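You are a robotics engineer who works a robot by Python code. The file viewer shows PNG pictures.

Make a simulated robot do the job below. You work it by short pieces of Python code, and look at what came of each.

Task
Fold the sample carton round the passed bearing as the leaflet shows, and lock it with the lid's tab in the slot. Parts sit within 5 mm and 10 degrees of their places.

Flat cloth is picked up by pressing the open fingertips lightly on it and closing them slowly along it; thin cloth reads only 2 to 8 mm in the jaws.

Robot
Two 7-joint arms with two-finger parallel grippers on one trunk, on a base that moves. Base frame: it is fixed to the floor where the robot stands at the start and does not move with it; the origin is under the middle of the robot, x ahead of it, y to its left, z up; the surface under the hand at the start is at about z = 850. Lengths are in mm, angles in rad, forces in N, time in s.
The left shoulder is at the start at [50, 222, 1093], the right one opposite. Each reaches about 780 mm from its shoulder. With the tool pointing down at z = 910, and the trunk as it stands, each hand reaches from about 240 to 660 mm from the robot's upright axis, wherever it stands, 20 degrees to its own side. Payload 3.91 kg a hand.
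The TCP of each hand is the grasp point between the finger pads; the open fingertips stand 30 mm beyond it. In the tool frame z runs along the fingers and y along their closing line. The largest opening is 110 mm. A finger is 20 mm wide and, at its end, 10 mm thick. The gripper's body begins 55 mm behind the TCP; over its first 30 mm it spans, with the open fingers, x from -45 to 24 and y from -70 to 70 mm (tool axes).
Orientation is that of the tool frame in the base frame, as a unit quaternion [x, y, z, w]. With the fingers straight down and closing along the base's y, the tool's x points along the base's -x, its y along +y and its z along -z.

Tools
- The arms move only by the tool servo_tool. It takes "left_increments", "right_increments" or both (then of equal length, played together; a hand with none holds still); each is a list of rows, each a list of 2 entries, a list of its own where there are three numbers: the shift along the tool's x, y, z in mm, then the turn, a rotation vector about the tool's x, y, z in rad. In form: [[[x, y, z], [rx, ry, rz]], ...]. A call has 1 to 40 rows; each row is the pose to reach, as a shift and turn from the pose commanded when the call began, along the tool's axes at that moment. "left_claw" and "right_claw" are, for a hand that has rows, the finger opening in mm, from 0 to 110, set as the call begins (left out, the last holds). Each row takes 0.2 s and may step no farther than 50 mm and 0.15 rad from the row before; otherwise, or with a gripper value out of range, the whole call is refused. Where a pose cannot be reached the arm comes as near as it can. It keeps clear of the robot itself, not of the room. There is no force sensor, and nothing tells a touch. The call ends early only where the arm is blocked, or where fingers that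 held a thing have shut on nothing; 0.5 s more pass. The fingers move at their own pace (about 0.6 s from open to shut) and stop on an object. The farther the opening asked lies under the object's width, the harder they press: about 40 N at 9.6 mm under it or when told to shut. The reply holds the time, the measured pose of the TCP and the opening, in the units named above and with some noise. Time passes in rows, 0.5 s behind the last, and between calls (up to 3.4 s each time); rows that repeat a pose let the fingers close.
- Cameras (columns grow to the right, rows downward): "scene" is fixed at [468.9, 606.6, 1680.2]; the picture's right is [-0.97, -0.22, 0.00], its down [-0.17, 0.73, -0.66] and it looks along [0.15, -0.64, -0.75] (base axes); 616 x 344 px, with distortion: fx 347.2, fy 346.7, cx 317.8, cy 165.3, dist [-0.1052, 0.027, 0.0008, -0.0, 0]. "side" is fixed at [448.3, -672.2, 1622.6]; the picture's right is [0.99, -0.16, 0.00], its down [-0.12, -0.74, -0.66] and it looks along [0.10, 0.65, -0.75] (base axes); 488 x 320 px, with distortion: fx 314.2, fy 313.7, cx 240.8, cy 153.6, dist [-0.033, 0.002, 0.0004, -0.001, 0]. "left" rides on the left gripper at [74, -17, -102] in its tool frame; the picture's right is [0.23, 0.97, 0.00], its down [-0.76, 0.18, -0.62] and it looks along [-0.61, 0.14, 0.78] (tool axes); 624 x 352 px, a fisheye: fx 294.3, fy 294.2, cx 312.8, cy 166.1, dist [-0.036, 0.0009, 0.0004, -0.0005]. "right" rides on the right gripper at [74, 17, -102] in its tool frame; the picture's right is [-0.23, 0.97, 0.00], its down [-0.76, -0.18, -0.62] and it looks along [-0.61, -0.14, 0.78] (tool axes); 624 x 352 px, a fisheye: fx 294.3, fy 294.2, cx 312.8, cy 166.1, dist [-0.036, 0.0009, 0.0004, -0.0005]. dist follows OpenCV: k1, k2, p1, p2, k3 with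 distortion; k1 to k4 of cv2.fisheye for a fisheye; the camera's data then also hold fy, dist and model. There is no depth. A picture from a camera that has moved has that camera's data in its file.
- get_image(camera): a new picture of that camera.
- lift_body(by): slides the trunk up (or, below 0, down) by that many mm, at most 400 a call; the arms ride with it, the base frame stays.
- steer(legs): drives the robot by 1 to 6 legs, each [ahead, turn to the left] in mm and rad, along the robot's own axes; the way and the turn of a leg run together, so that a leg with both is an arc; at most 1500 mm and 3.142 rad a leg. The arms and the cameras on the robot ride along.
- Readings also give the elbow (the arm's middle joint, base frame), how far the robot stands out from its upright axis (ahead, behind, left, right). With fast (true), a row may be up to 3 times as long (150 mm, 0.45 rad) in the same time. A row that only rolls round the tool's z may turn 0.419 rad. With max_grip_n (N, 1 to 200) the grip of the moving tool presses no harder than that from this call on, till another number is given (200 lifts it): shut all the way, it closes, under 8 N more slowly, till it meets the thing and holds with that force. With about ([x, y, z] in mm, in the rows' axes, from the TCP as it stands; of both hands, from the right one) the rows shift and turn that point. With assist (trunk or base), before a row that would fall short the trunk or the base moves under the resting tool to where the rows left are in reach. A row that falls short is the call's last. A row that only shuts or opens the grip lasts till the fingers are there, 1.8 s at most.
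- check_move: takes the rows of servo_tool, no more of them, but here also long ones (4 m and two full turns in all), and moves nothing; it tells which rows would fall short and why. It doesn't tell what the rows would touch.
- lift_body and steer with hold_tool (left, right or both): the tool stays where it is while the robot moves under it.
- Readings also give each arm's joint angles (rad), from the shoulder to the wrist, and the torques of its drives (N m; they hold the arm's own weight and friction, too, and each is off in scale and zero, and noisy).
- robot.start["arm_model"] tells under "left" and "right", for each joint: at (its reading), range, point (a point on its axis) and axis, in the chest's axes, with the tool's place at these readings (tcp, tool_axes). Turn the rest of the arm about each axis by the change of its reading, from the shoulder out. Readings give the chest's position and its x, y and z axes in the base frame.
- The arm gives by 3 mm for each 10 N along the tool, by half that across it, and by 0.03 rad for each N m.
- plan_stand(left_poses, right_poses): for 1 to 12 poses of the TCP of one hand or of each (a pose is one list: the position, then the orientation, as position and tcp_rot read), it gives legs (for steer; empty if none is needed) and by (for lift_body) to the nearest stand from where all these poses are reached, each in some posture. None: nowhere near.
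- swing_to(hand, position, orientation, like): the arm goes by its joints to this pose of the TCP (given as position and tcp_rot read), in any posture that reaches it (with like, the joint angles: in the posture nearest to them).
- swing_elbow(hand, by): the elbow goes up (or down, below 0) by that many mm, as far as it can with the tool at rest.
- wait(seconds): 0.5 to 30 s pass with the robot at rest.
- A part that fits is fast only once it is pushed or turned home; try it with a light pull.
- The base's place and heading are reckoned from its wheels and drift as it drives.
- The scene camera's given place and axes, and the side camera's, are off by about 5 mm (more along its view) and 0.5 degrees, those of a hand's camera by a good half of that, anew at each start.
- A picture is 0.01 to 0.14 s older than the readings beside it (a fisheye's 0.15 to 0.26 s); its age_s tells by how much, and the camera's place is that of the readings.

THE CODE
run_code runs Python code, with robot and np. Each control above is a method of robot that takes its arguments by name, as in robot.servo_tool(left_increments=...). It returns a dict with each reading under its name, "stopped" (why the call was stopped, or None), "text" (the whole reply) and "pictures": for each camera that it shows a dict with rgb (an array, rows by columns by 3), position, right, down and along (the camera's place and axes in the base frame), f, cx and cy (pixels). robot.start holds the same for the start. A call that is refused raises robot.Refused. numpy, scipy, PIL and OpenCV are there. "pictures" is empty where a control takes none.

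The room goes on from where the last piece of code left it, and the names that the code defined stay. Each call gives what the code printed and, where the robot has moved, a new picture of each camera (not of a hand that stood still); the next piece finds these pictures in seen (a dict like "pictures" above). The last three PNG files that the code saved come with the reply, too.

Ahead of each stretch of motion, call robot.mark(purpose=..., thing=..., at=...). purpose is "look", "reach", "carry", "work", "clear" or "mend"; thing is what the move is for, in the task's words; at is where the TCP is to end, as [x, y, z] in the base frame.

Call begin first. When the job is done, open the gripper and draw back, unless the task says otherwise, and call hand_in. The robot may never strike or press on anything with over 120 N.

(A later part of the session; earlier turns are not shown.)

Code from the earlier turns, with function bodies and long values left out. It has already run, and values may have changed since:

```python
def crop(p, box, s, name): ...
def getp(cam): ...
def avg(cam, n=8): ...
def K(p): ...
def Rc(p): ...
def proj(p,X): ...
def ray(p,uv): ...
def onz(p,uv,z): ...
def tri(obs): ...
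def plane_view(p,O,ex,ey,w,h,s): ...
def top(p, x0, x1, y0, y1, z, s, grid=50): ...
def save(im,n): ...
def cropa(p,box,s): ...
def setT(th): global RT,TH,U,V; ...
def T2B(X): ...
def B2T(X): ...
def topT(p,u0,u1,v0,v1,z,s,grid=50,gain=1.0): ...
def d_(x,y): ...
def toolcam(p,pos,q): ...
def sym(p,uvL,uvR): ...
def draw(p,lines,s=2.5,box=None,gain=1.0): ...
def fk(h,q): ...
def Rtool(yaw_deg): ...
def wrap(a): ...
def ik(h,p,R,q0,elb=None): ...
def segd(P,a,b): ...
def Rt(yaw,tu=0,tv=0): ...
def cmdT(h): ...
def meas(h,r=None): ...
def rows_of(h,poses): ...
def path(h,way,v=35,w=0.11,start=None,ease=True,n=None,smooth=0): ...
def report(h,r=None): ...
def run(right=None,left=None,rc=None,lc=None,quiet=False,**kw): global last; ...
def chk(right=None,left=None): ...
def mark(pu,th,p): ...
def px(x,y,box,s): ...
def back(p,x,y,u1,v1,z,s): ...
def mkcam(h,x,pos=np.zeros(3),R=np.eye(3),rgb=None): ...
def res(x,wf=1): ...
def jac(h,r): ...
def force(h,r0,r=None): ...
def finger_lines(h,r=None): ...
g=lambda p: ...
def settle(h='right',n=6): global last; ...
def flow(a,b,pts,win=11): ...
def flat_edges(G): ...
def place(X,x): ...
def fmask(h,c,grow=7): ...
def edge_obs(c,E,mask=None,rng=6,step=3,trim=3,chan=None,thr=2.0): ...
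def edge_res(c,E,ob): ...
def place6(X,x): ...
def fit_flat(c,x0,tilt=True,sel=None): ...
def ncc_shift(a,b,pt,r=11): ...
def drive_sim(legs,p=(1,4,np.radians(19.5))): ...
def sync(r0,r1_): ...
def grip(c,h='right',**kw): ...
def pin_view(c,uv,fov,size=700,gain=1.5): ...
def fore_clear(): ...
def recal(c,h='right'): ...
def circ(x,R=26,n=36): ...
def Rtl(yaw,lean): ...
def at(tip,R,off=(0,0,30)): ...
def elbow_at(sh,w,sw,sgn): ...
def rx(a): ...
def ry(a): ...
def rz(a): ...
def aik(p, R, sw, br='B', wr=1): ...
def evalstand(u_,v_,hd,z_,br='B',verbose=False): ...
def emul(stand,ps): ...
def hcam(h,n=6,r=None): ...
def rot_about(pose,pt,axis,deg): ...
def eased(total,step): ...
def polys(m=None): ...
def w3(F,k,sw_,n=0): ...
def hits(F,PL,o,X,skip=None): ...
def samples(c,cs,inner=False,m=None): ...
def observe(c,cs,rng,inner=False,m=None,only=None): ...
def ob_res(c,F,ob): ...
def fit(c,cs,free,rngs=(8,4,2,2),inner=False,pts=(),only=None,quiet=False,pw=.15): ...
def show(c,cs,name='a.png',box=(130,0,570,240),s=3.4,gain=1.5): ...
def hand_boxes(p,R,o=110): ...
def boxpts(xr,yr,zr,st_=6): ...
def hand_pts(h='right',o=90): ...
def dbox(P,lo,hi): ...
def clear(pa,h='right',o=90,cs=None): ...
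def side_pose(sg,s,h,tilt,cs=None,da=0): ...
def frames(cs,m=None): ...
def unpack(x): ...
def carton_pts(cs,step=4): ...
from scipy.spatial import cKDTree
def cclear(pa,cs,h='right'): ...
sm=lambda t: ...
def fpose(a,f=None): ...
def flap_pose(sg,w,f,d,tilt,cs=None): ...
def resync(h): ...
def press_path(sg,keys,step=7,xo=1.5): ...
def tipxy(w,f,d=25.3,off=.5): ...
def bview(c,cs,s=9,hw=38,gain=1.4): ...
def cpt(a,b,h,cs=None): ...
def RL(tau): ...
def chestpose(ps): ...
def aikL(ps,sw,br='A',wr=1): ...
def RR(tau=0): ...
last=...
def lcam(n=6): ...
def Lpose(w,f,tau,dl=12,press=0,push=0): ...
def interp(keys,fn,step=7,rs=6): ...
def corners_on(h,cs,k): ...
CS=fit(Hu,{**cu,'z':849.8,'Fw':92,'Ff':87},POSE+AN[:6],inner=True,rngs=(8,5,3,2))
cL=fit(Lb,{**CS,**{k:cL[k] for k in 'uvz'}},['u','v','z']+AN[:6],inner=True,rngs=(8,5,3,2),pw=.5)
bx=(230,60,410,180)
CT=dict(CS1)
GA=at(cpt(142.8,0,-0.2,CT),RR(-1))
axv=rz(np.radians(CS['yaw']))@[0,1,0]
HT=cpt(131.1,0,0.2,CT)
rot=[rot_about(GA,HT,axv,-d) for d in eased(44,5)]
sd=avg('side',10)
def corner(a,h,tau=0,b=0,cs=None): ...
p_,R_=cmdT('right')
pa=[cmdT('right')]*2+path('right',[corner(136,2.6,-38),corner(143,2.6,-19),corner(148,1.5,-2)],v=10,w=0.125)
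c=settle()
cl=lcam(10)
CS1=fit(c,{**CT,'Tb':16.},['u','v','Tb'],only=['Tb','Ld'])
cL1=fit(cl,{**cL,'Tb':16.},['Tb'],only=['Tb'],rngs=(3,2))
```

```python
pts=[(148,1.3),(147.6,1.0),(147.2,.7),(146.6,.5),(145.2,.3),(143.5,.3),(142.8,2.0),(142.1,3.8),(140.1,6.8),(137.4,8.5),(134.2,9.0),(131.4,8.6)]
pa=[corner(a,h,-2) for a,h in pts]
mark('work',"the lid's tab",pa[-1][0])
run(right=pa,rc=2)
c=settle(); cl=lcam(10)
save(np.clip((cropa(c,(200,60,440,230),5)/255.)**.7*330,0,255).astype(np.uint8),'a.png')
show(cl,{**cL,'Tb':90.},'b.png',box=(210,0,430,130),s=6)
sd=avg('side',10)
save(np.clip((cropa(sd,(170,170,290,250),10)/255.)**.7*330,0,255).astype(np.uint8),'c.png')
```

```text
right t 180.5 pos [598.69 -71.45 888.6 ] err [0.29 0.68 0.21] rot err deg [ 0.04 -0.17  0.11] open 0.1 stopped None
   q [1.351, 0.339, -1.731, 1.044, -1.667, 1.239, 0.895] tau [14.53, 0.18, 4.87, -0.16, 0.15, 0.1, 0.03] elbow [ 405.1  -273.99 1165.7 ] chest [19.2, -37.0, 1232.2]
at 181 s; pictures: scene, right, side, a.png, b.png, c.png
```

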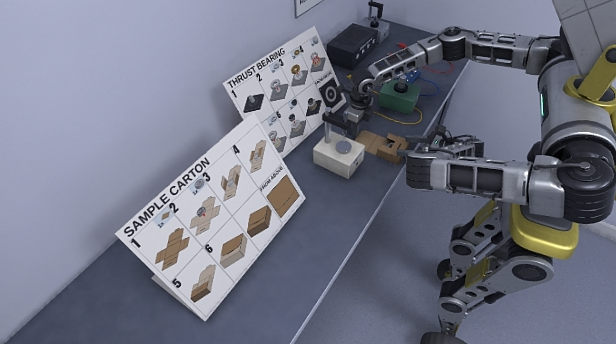

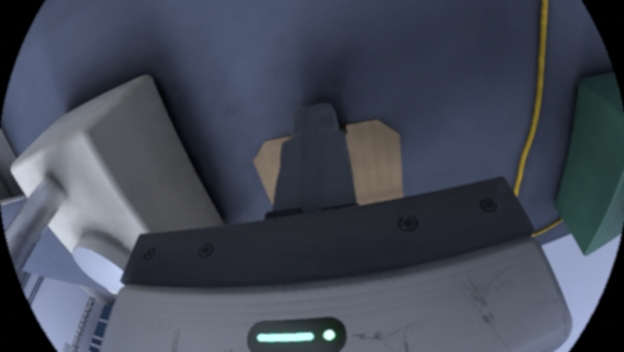

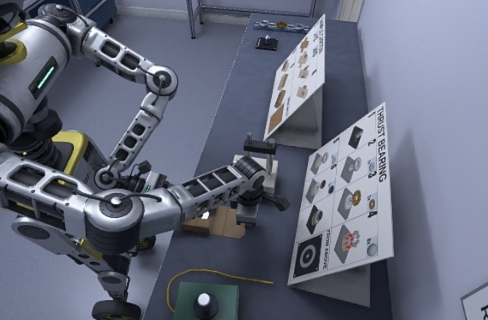

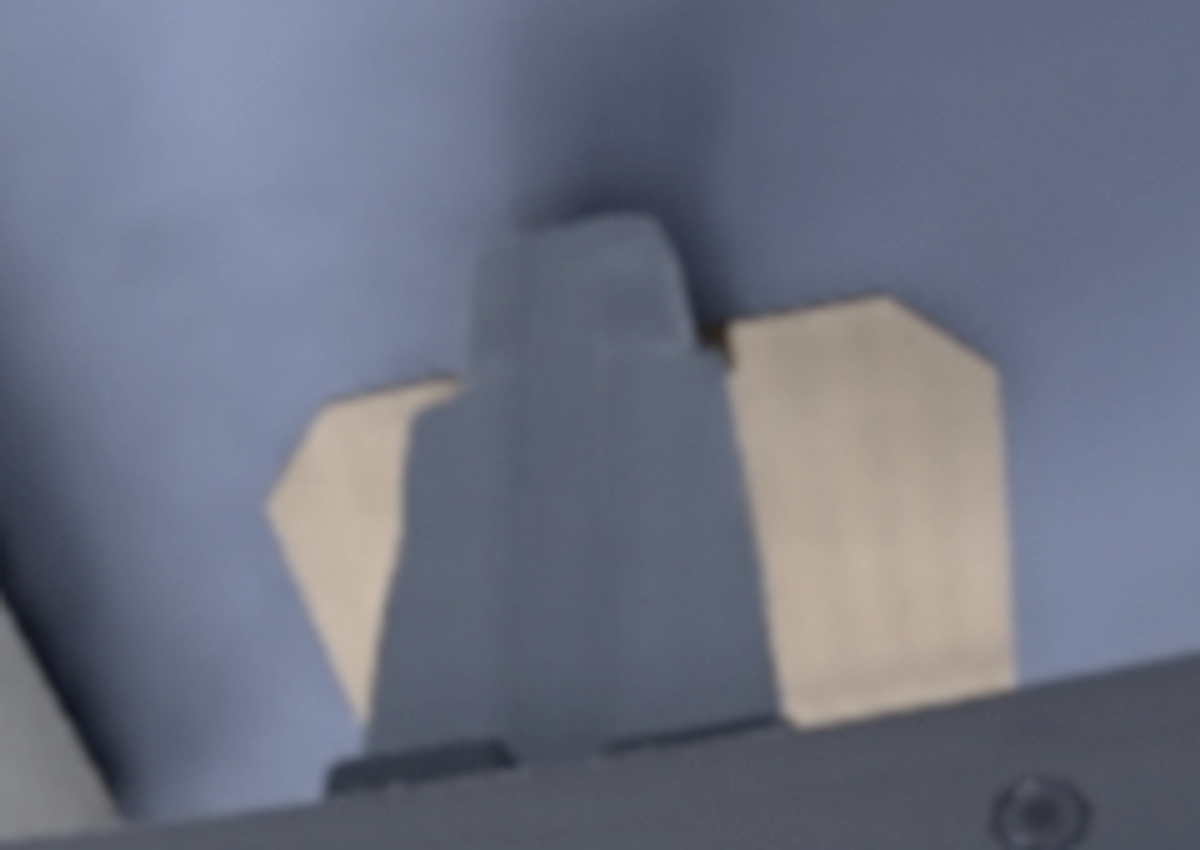

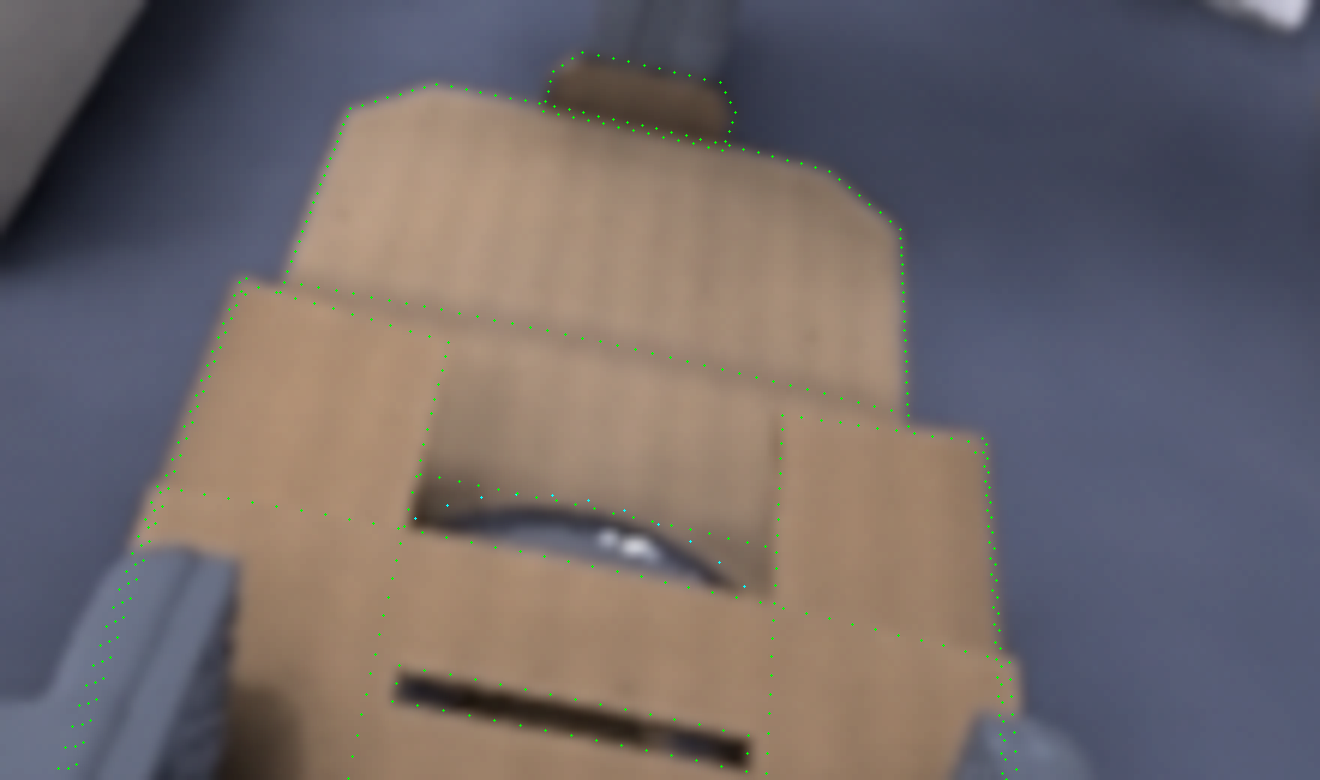

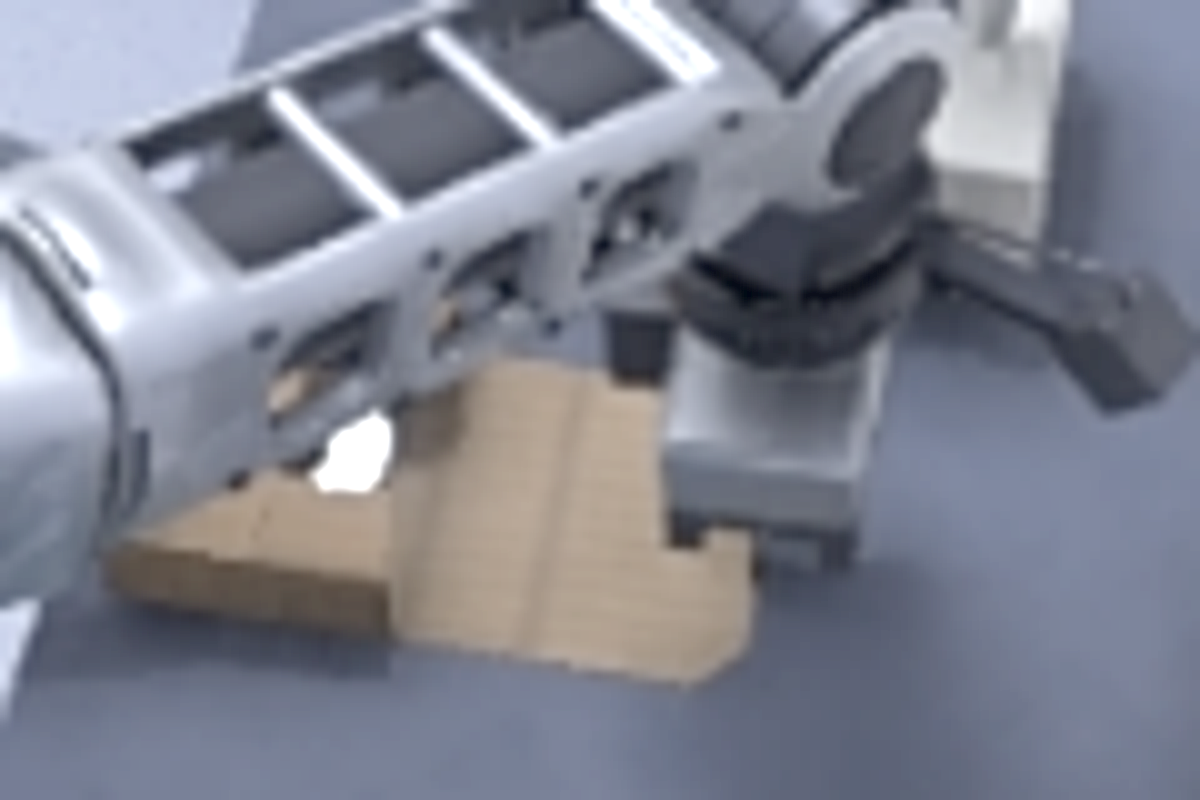

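```python
pts=[(129.4,8.3),(127.2,7.5),(125.6,6.4),(124.6,5.7)]
pa=[corner(a,h,-2) for a,h in pts]
mark('work',"the lid's tab",pa[-1][0])
run(right=pa); print(last['chest axes'])
c=settle(); cl=lcam(10); report('right')
im=show(cl,{**cL,'Tb':140.},None,box=(260,0,380,60),s=10)
save(np.vstack([im,np.clip((cropa(cl,(260,0,380,60),10)/255.)**.7*330,0,255).astype(np.uint8)]),'b.png')
CS1=fit(c,{**CT,'Tb':140.},['u','v'],only=['Ld'])
show(c,CS1,'a.png',box=bx,s=7)
```

```text
right t 182.3 pos [591.65 -71.93 885.2 ] err [ 0.05  0.26 -0.29] rot err deg [ 0.04 -0.17  0.11] open 0.1 stopped None
   q [1.347, 0.353, -1.737, 1.082, -1.676, 1.234, 0.922] tau [15.24, -0.24, 4.97, -0.84, 0.06, -0.01, -0.04] elbow [ 404.65 -278.71 1166.2 ] chest [19.0, -36.9, 1232.3]
[[0.9841, -0.1774, 0.0006], [0.1774, 0.9841, -0.0001], [-0.0005, 0.0002, 1.0]]
right t 182.8 pos [591.87 -71.96 885.3 ] err [ 0.27  0.23 -0.19] rot err deg [ 0.04 -0.17  0.11] open 0.1 stopped None
   q [1.347, 0.353, -1.737, 1.082, -1.676, 1.234, 0.922] tau [15.46, -0.1, 5.0, -0.64, 0.02, -0.03, -0.02] elbow [ 404.65 -278.71 1166.2 ] chest [19.1, -36.9, 1232.2]
u=458.7(0.1) v=-73.6(0.1) | n 51 med 0.09
at 183 s; pictures: scene, right, side, b.png, a.png
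```

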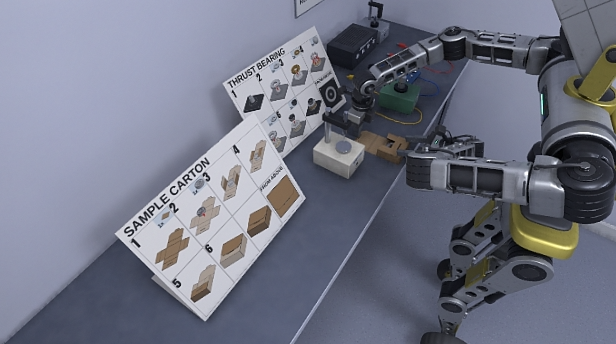

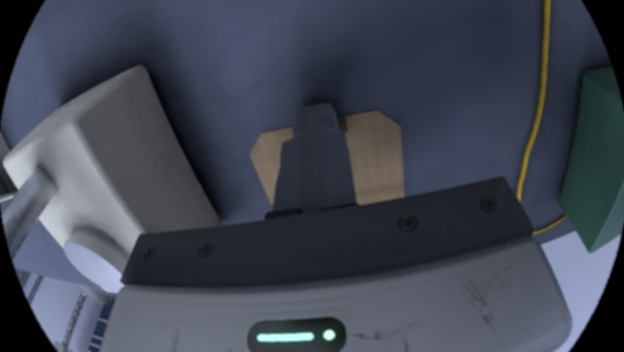

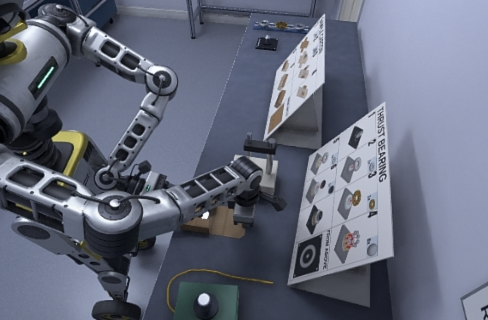

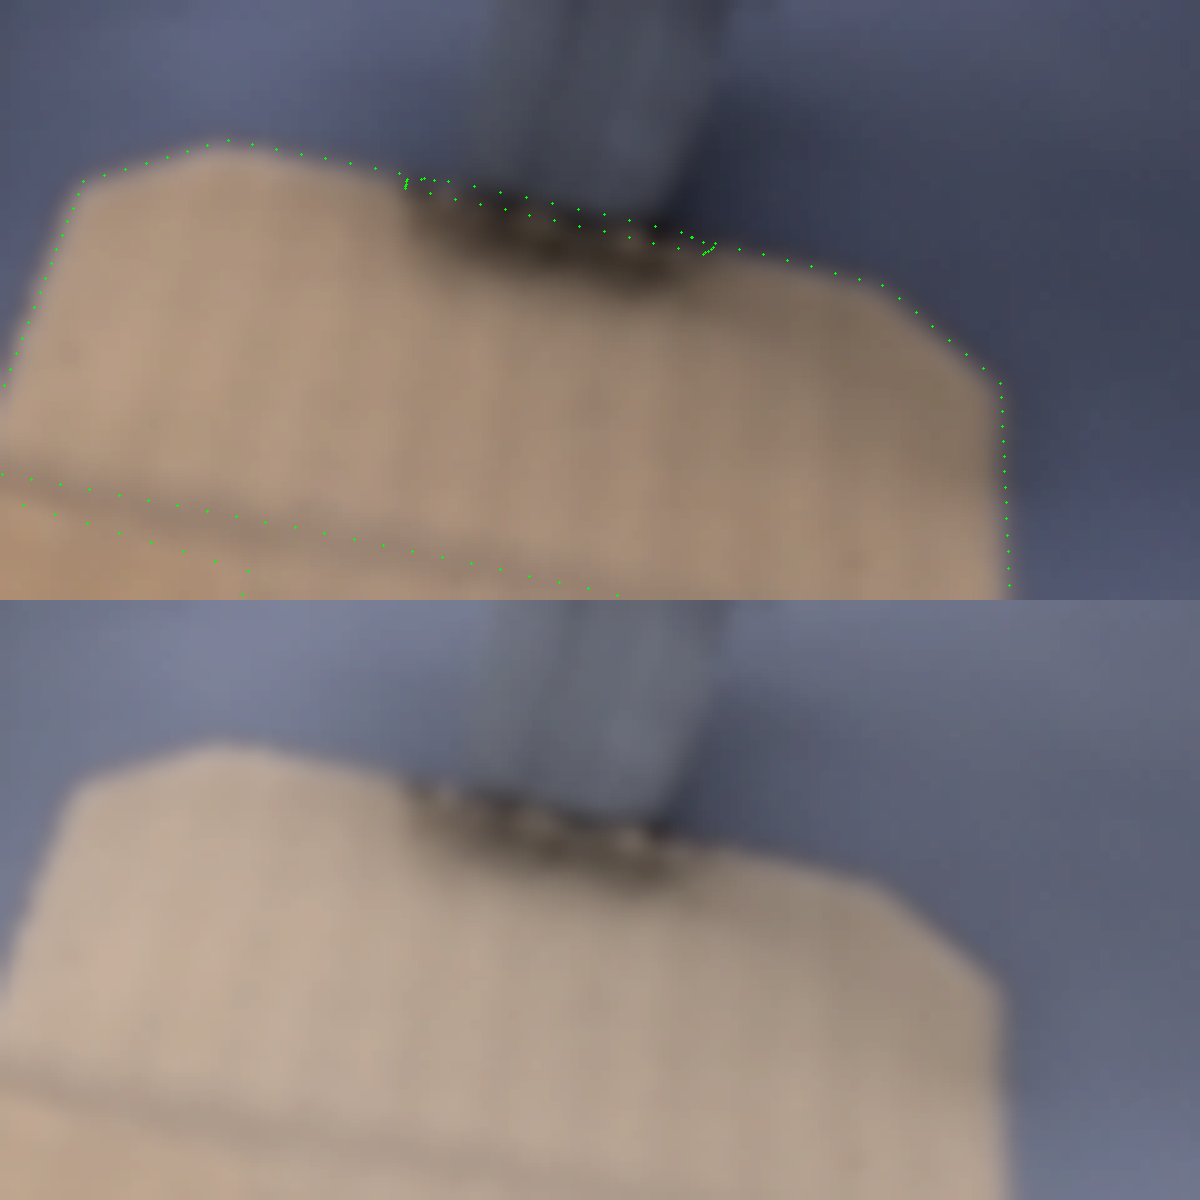

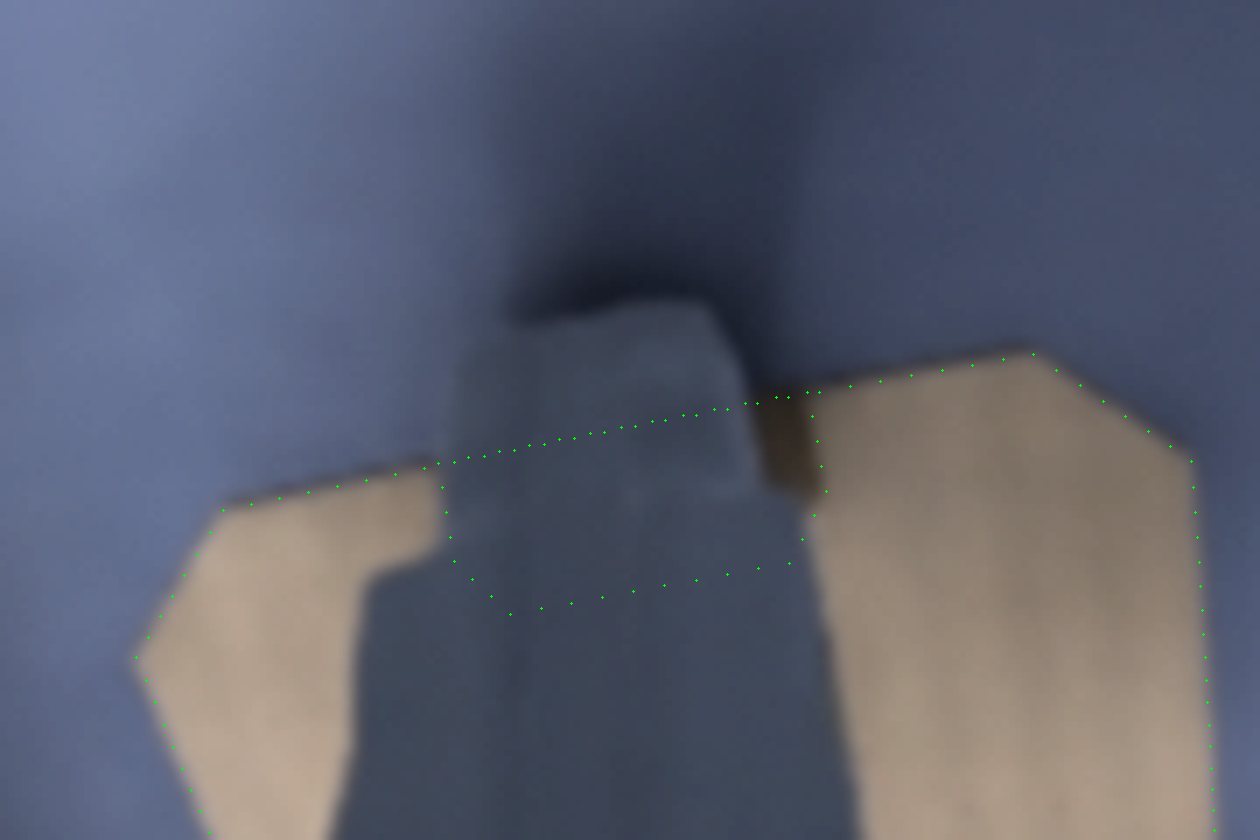

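```python
pts=[(122.8,4.8),(120.6,4.2),(119.2,4.0),(119.2,4.0)]
pa=[corner(a,h,-2) for a,h in pts]
mark('work',"the lid's tab",pa[-1][0])
run(right=pa); print(last['chest axes'])
cl0=lcam(6)
pa=path('right',[corner(120,10,-2),corner(122,17,-1),corner(118,22,0)],v=7)
mark('reach',"the lid",at(cpt(104,0,-1,CT),RR())[0])
run(right=pa,rc=100)
c=settle(); cl=lcam(10); report('right')
CS1=fit(c,{**CT,'Tb':84.},['u','v','z','yaw','Tb'],only=['Ld','Tb','Bw'])
show(c,CS1,'a.png',box=bx,s=7)
cL1=fit(cl,{**cL,'Tb':84.},['Tb'],only=['Tb'],rngs=(3,2))
im=show(cl,cL1,None,box=(260,0,380,60),s=10)
save(np.vstack([im,np.clip((cropa(cl0,(260,0,380,60),10)/255.)**.7*330,0,255).astype(np.uint8)]),'b.png')
sd=avg('side',10)
save(np.clip((cropa(sd,(170,170,290,250),10)/255.)**.7*330,0,255).astype(np.uint8),'c.png')
```

```text
right t 183.6 pos [586.57 -72.56 885.1 ] err [ 0.37 -0.33  1.31] rot err deg [-0.07 -0.19  0.11] open 0.1 stopped None
   q [1.346, 0.367, -1.742, 1.119, -1.684, 1.23, 0.946] tau [14.8, 0.58, 5.04, -0.41, 0.04, 0.04, 0.02] elbow [ 404.87 -280.54 1167.2 ] chest [19.1, -37.0, 1232.2]
[[0.9841, -0.1774, 0.0005], [0.1774, 0.9841, -0.0001], [-0.0005, 0.0002, 1.0]]
right t 185.0 pos [584.86 -72.53 902.2 ] err [-1.19 -0.3   0.74] rot err deg [-0.18 -0.12  0.23] open 99.6 stopped None
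   q [1.374, 0.367, -1.723, 1.112, -1.644, 1.288, 0.923] tau [15.87, 0.57, 5.29, -0.47, 0.04, 0.03, 0.02] elbow [ 404.25 -284.48 1173.1 ] chest [19.2, -36.9, 1232.2]
right t 185.5 pos [584.99 -72.59 902.2 ] err [-1.07 -0.36  0.74] rot err deg [-0.18 -0.12  0.23] open 99.6 stopped None
   q [1.374, 0.367, -1.723, 1.112, -1.644, 1.288, 0.923] tau [15.35, 0.22, 5.26, -0.68, 0.03, 0.01, -0.02] elbow [ 404.25 -284.48 1173.1 ] chest [19.1, -36.9, 1232.2]
u=458.8(0.1) v=-73.9(0.2) z=849.1(0.2) yaw=0.9(0.1) Tb=64.2(0.7) | n 101 med 0.1
Tb=87.6(1.8) | n 13 med 0.13
at 186 s; pictures: scene, right, side, a.png, b.png, c.png
```

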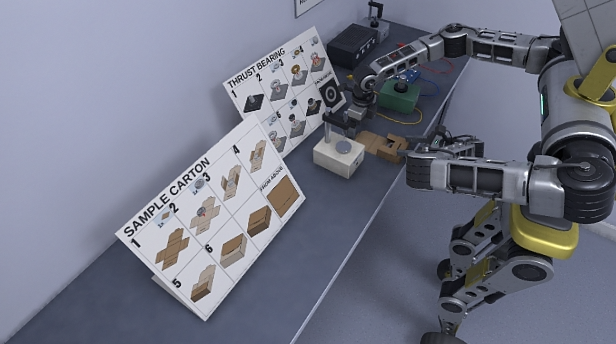

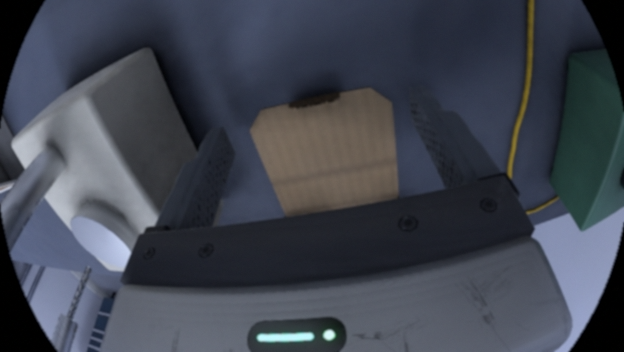

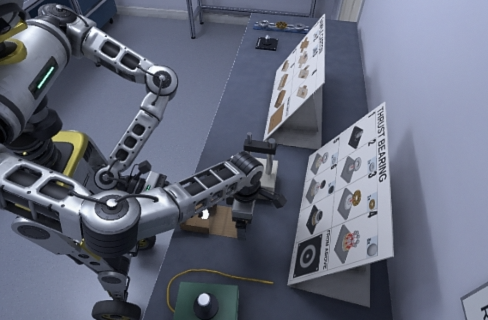

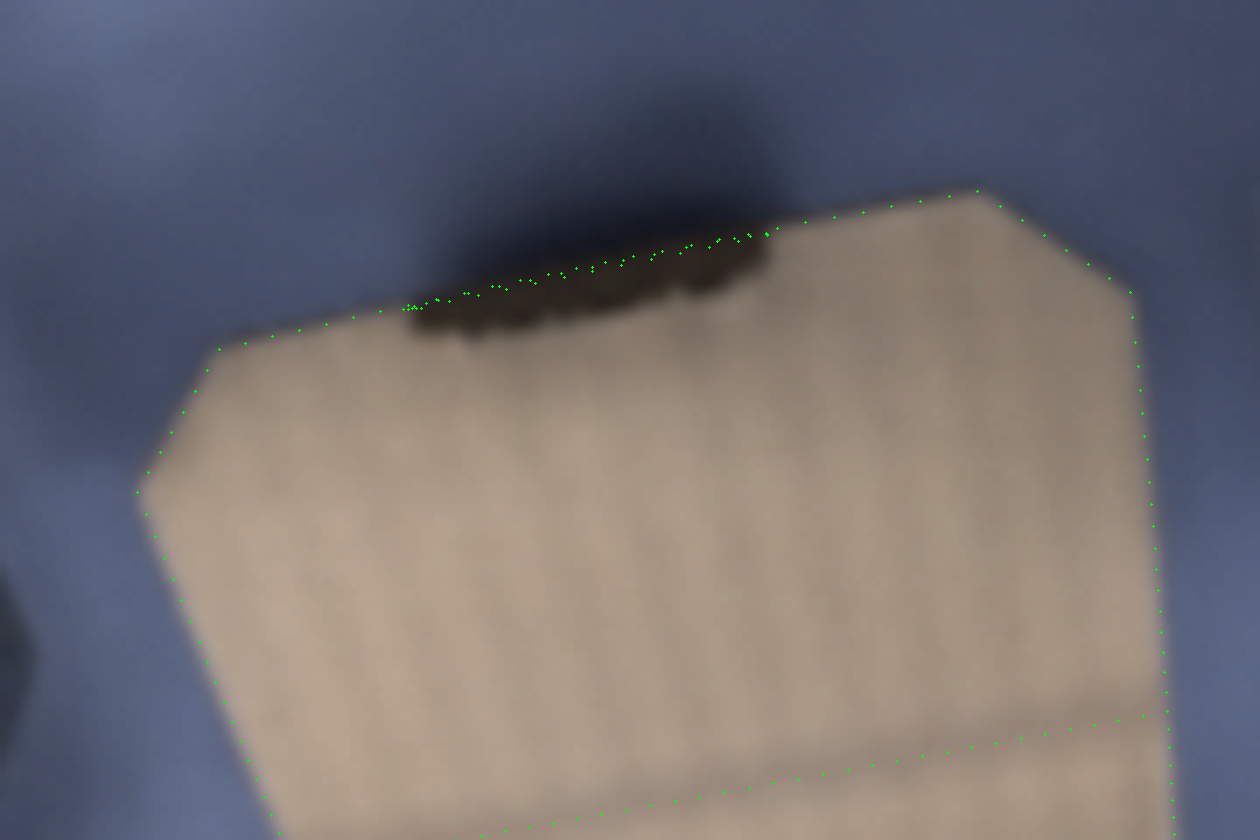

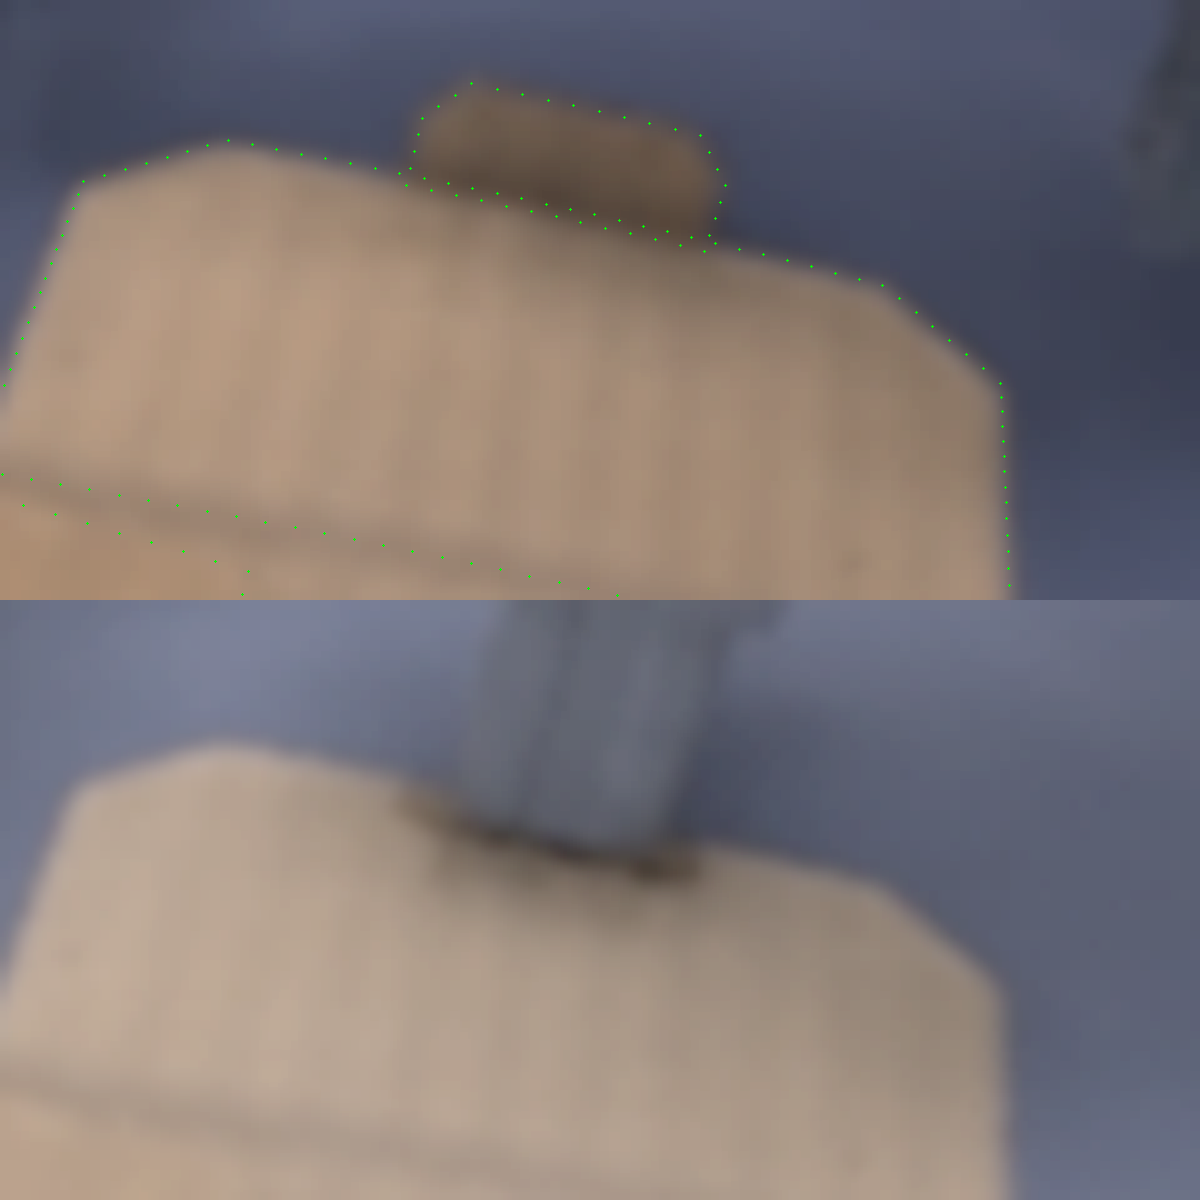

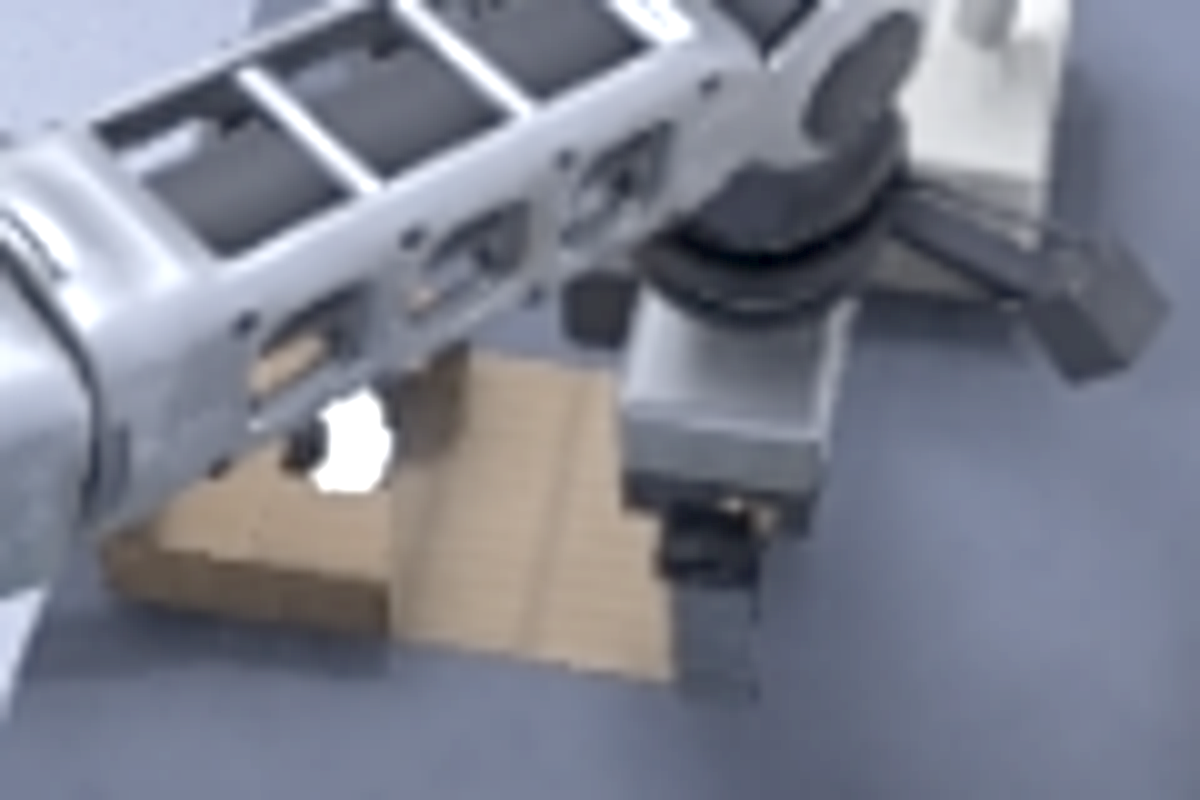

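```python
CT.update(Tb=83.,u=458.4,v=-73.4,z=849.4)
bl,fl=hand_pts('left',62); pl,Rl=cmdT('left'); LT=cKDTree(np.vstack([pl+bl@Rl.T,pl+fl@Rl.T]))
def lclear(pa,o=90):
    b_,f_=hand_pts('right',o); X=np.vstack([b_,f_]); print('to left hand',min(LT.query(p+X@R.T)[0].min() for p,R in pa).round(1))
GL=at(cpt(106,0,-0.4,CT),RR(0))
def lidpose(bw,ld,G0=None):
    G0=G0 or GL
    o0,B0=frames({**CT,'Bw':0,'Ld':0})['Ld']; o1,B1=frames({**CT,'Bw':bw,'Ld':ld})['Ld']; Mx=B1@B0.T
    return (o1+Mx@(G0[0]-o0),Mx@G0[1])
for bw,ld in ((40,0),(45,0),(50,0),(0,40),(28,22)):
    pa=[lidpose(bw*t,ld*t) for t in np.linspace(0,1,9)]
    print(bw,ld); lclear(pa); cclear(pa,CT); clear(pa,o=100)
    r0=lambda x:max(0,.57*(x-15))
    print('rest E',(w3(frames({**CT,'Bw':r0(bw),'Ld':r0(ld)}),'Ld',(58.2,0))-cpt(0,0,0,CT)).round(1))
chk(right=[GL]+[lidpose(b_,0) for b_ in (10,20,30,40)]+[corner(135,14,0),corner(135,14,15),corner(100,60,15),corner(60,78,0),corner(10,70,0),corner(-12,34,0)])
```

```text
40 0
to left hand 24.3
body to carton 48.9
body {'table': 77, 'white': 38, 'gauge': 66, 'green': 127, 'spindle': 157, 'TB': 114} fingers {'table': -2.2, 'white': 26.5}
rest E [128.4   1.1  22.4]
45 0
to left hand 6.2
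body to carton 45.5
body {'table': 73, 'white': 38, 'gauge': 66, 'green': 127, 'spindle': 157, 'TB': 114} fingers {'table': -2.2, 'white': 26.5}
rest E [127.1   1.1  26.7]
50 0
to left hand 2.2
body to carton 41.0
body {'table': 69, 'white': 38, 'gauge': 66, 'green': 127, 'spindle': 157, 'TB': 114} fingers {'table': -2.2, 'white': 26.5}
rest E [125.7   1.1  31. ]
0 40
to left hand 23.7
body to carton 27.8
body {'table': 56, 'white': 38, 'gauge': 66, 'green': 127, 'spindle': 157, 'TB': 114} fingers {'table': -2.2, 'white': 26.5}
rest E [129.4   1.1  14.3]
28 22
to left hand 1.9
body to carton 31.3
body {'table': 59, 'white': 38, 'gauge': 66, 'green': 127, 'spindle': 157, 'TB': 114} fingers {'table': -2.2, 'white': 26.5}
rest E [129.8   1.1  15.7]
check: every row is in reach
at 186 s; pictures: scene, side
```

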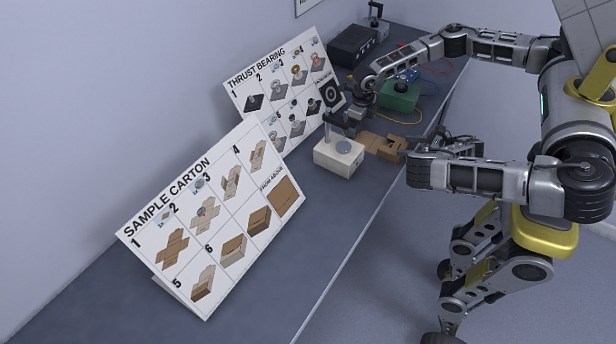

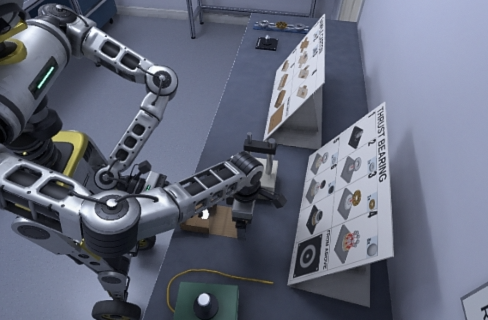

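```python
pa=path('right',[at(cpt(112,0,9,CT),RR(0)),at(cpt(107,0,3,CT),RR(0)),at(cpt(107,0,-1.3,CT),RR(0))],v=7)
mark('reach',"the lid",pa[-1][0])
run(right=pa); print(last['chest axes'])
grip(0,max_grip_n=14)
c=hcam('right')
CS1=fit(c,CT,['u','v','z','yaw'],only=['Ld','Bw'],rngs=(4,2,2))
show(c,CS1,'a.png',box=(180,20,480,220),s=4.5)
```

```text
right t 187.1 pos [565.74 -73.36 880.5 ] err [ 0.34 -0.76  2.4 ] rot err deg [-0.18 -0.12  0.23] open 99.6 stopped None
   q [1.337, 0.394, -1.745, 1.194, -1.684, 1.246, 0.991] tau [13.78, 0.26, 4.73, 0.19, 0.1, -0.13, 0.02] elbow [ 401.77 -288.86 1164.  ] chest [19.0, -36.9, 1232.3]
[[0.9841, -0.1774, 0.0006], [0.1774, 0.9841, -0.0001], [-0.0006, 0.0003, 1.0]]
right t 188.3 pos [565.42 -73.05 880.5 ] err [ 0.02 -0.45  2.4 ] rot err deg [-0.18 -0.12  0.23] open 89.1 stopped None
   q [1.337, 0.394, -1.745, 1.196, -1.684, 1.246, 0.993] tau [13.85, 0.04, 4.82, 0.05, 0.18, 0.02, -0.02] elbow [ 401.77 -288.86 1164.  ] chest [19.0, -36.9, 1232.2]
u=458.5(0.1) v=-74.1(0.2) z=848.1(0.2) yaw=0.8(0.2) | n 68 med 0.12
at 188 s; pictures: scene, right, side, a.png
```

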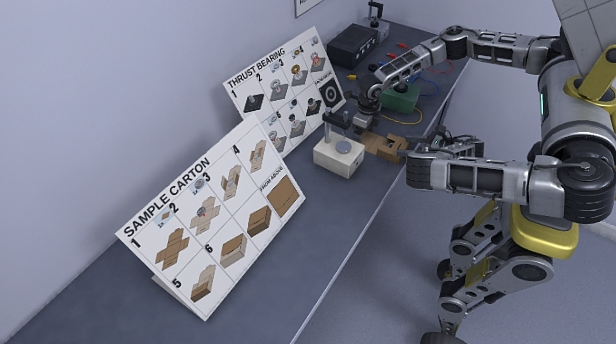

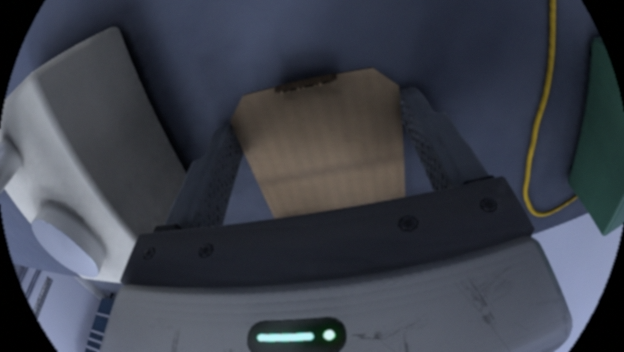

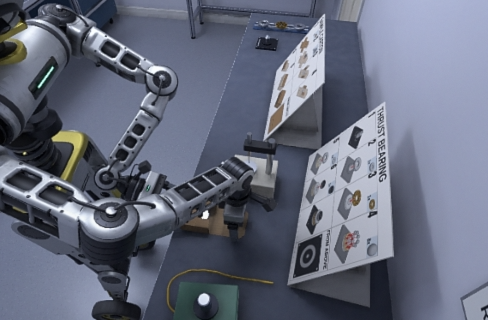

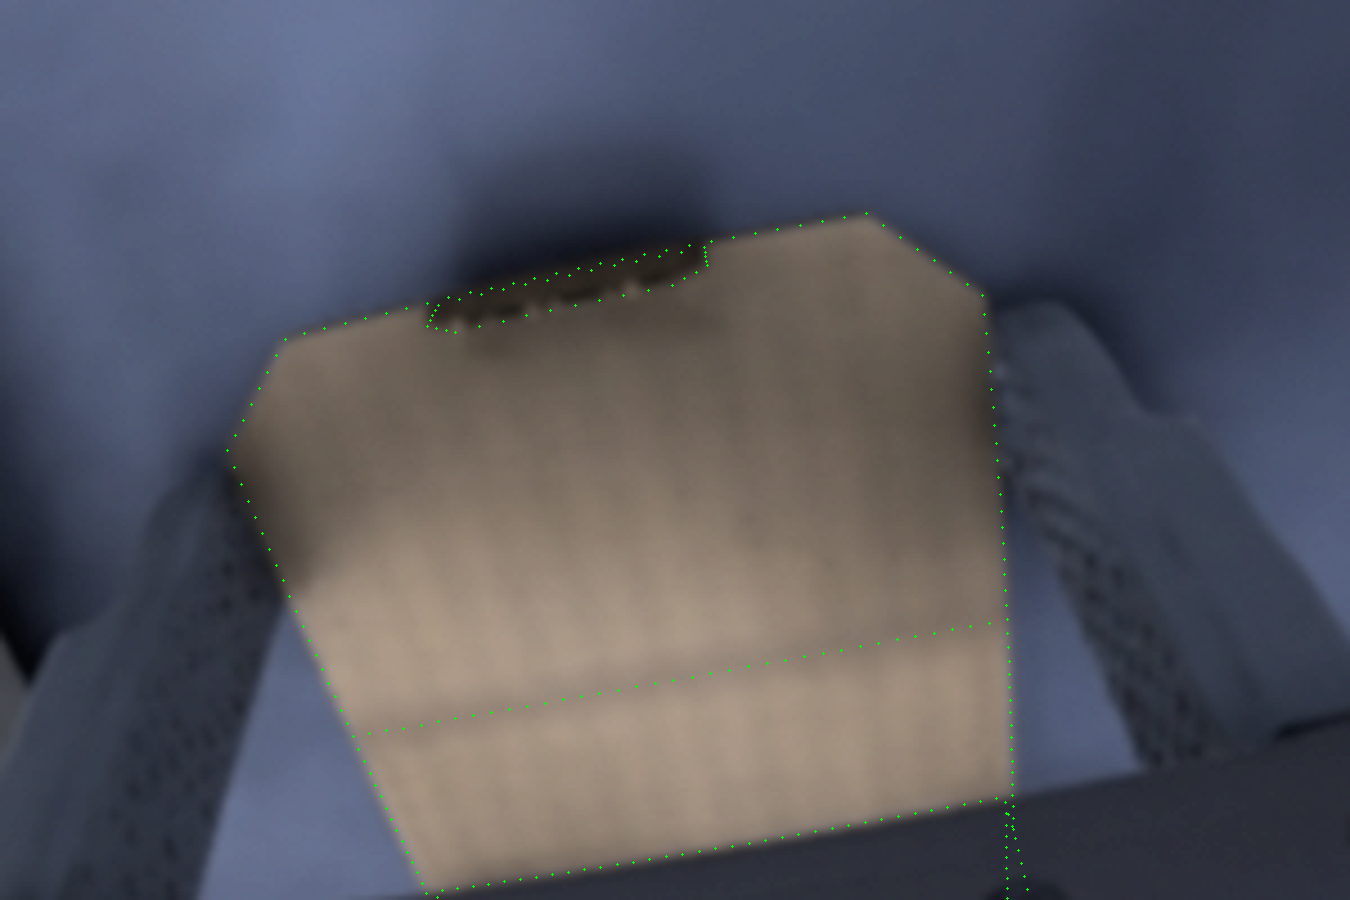

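```python
GL=at(cpt(107,0,-0.1,CT),RR(0))
pa=[lidpose(d,d*.03) for d in eased(36.5,5)]
lclear(pa)
mark('work',"the back wall and lid",pa[-1][0])
run(right=pa)
c=settle(); cl=lcam()
cL1=fit(cl,{**cL,'Tb':83.,'Bw':36.5,'Ld':1.},['u','v','yaw','Bw','Ld'],rngs=(4,2,2))
show(cl,cL1,'a.png',box=(170,0,470,210),s=4)
```

```text
to left hand 34.2
right t 190.5 pos [542.66 -72.3  907.4 ] err [ 9.44  0.57 -5.66] rot err deg [0.16 9.38 0.14] open 67.9 stopped stopped in row 7 (right hand): the held thing left the tool; the commanded pose is now the measured one
   q [1.417, 0.548, -1.899, 1.745, -2.316, 1.161, 1.62] tau [13.75, 0.75, 5.96, -0.37, -0.29, -0.07, -0.04] elbow [ 395.54 -336.57 1183.6 ] chest [19.2, -38.1, 1231.0]
t: 190.5
left_position: [358.4, -206.4, 904.4]
left_tcp_rot: [0.822, -0.138, 0.544, 0.092]
left_opening: 61.9
left_joint angles: [1.129, -0.162, -2.147, 1.698, -0.017, -1.735, -1.063]
left_joint torques: [8.65, -3.72, 4.4, 2.46, -0.41, -0.11, -0.12]
left_elbow: [348.3, 62.4, 1095.7]
right_position: [487.4, -249.3, 907.4]
right_tcp_rot: [0.956, -0.16, 0.241, 0.036]
right_opening: 67.9
right_joint angles: [1.417, 0.548, -1.899, 1.745, -2.316, 1.161, 1.62]
right_joint torques: [13.75, 0.75, 5.96, -0.37, -0.29, -0.07, -0.04]
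right_elbow: [260.5, -449.3, 1183.6]
right joints allow a turn about the tool's z of: [1.92, -5.061]
trunk travel left (down, up): [-473.0, 9.0]
robot x, y, heading: [20.1, -38.8, -0.181]
stands out: [531.0, 293.0, 293.0, 428.0]
chest position: [19.2, -38.1, 1231.0]
chest axes: [[0.9841, -0.1774, 0.0002], [0.1774, 0.9841, -0.0001], [-0.0002, 0.0001, 1.0]]
stopped in row 7 (right hand): the held thing left the tool; the commanded pose is now the measured one
Traceback (most recent call last):
  File "code94", line 5, in <module>
    run(right=pa)
    ~~~^^^^^^^^^^
  File "code10", line 50, in run
    if r['stopped']: print(r['text']); raise RuntimeError('stopped')
                                       ^^^^^^^^^^^^^^^^^^^^^^^^^^^^^
RuntimeError: stopped
at 191 s; pictures: scene, right, side
```

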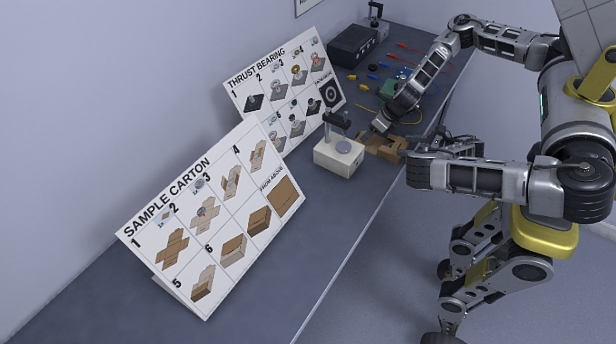

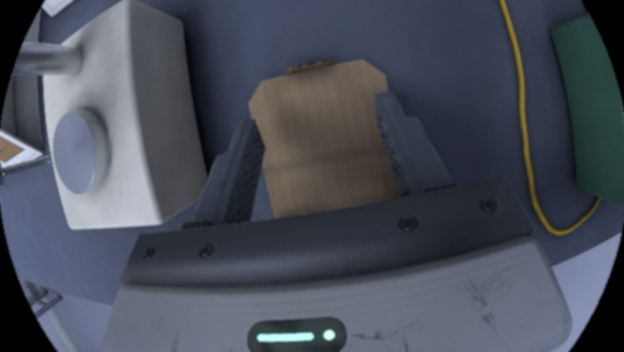

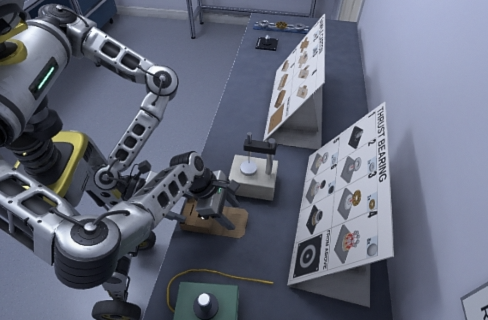

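```python
resync('right')
c=hcam('right',10); cl=lcam(10)
cL1=fit(cl,{**cL,'Tb':83.,'Bw':4.,'Ld':0.},['u','v','yaw','Bw','Ld'],rngs=(6,4,2,2))
show(cl,cL1,'a.png',box=(170,0,470,210),s=4)
CS1=fit(c,{**CT,'Bw':cL1['Bw'],'Ld':cL1['Ld']},['u','v','yaw','Bw','Ld'],only=['Ld','Bw'],rngs=(8,4,2,2))
show(c,CS1,'b.png',box=(180,20,480,220),s=4.5)
sd=avg('side',10)
save(np.clip((cropa(sd,(170,170,290,250),10)/255.)**.7*330,0,255).astype(np.uint8),'c.png')
print({k:round(float(v),1) for k,v in cL.items()})
```

```text
u=458.0(0.1) v=-72.4(0.1) yaw=0.6(0.1) Bw=-1.6(0.8) Ld=2.0(1.4) | n 183 med 0.12
u=458.8(0.2) v=-73.2(0.4) yaw=0.6(0.2) Bw=3.4(2.5) Ld=-3.6(4.4) | n 31 med 0.05
{'u': 458.4, 'v': -72.6, 'z': 847.8, 'yaw': 0.5, 'tu': 0.0, 'tv': 0.0, 'Lw': 90.6, 'Lf': 89.1, 'Rw': 91.1, 'Rf': 88.7, 'Fw': 96.0, 'Ff': 85.9, 'Bw': 0.0, 'Ld': 0.0, 'Tb': 0.0}
at 195 s; pictures: a.png, b.png, c.png
```

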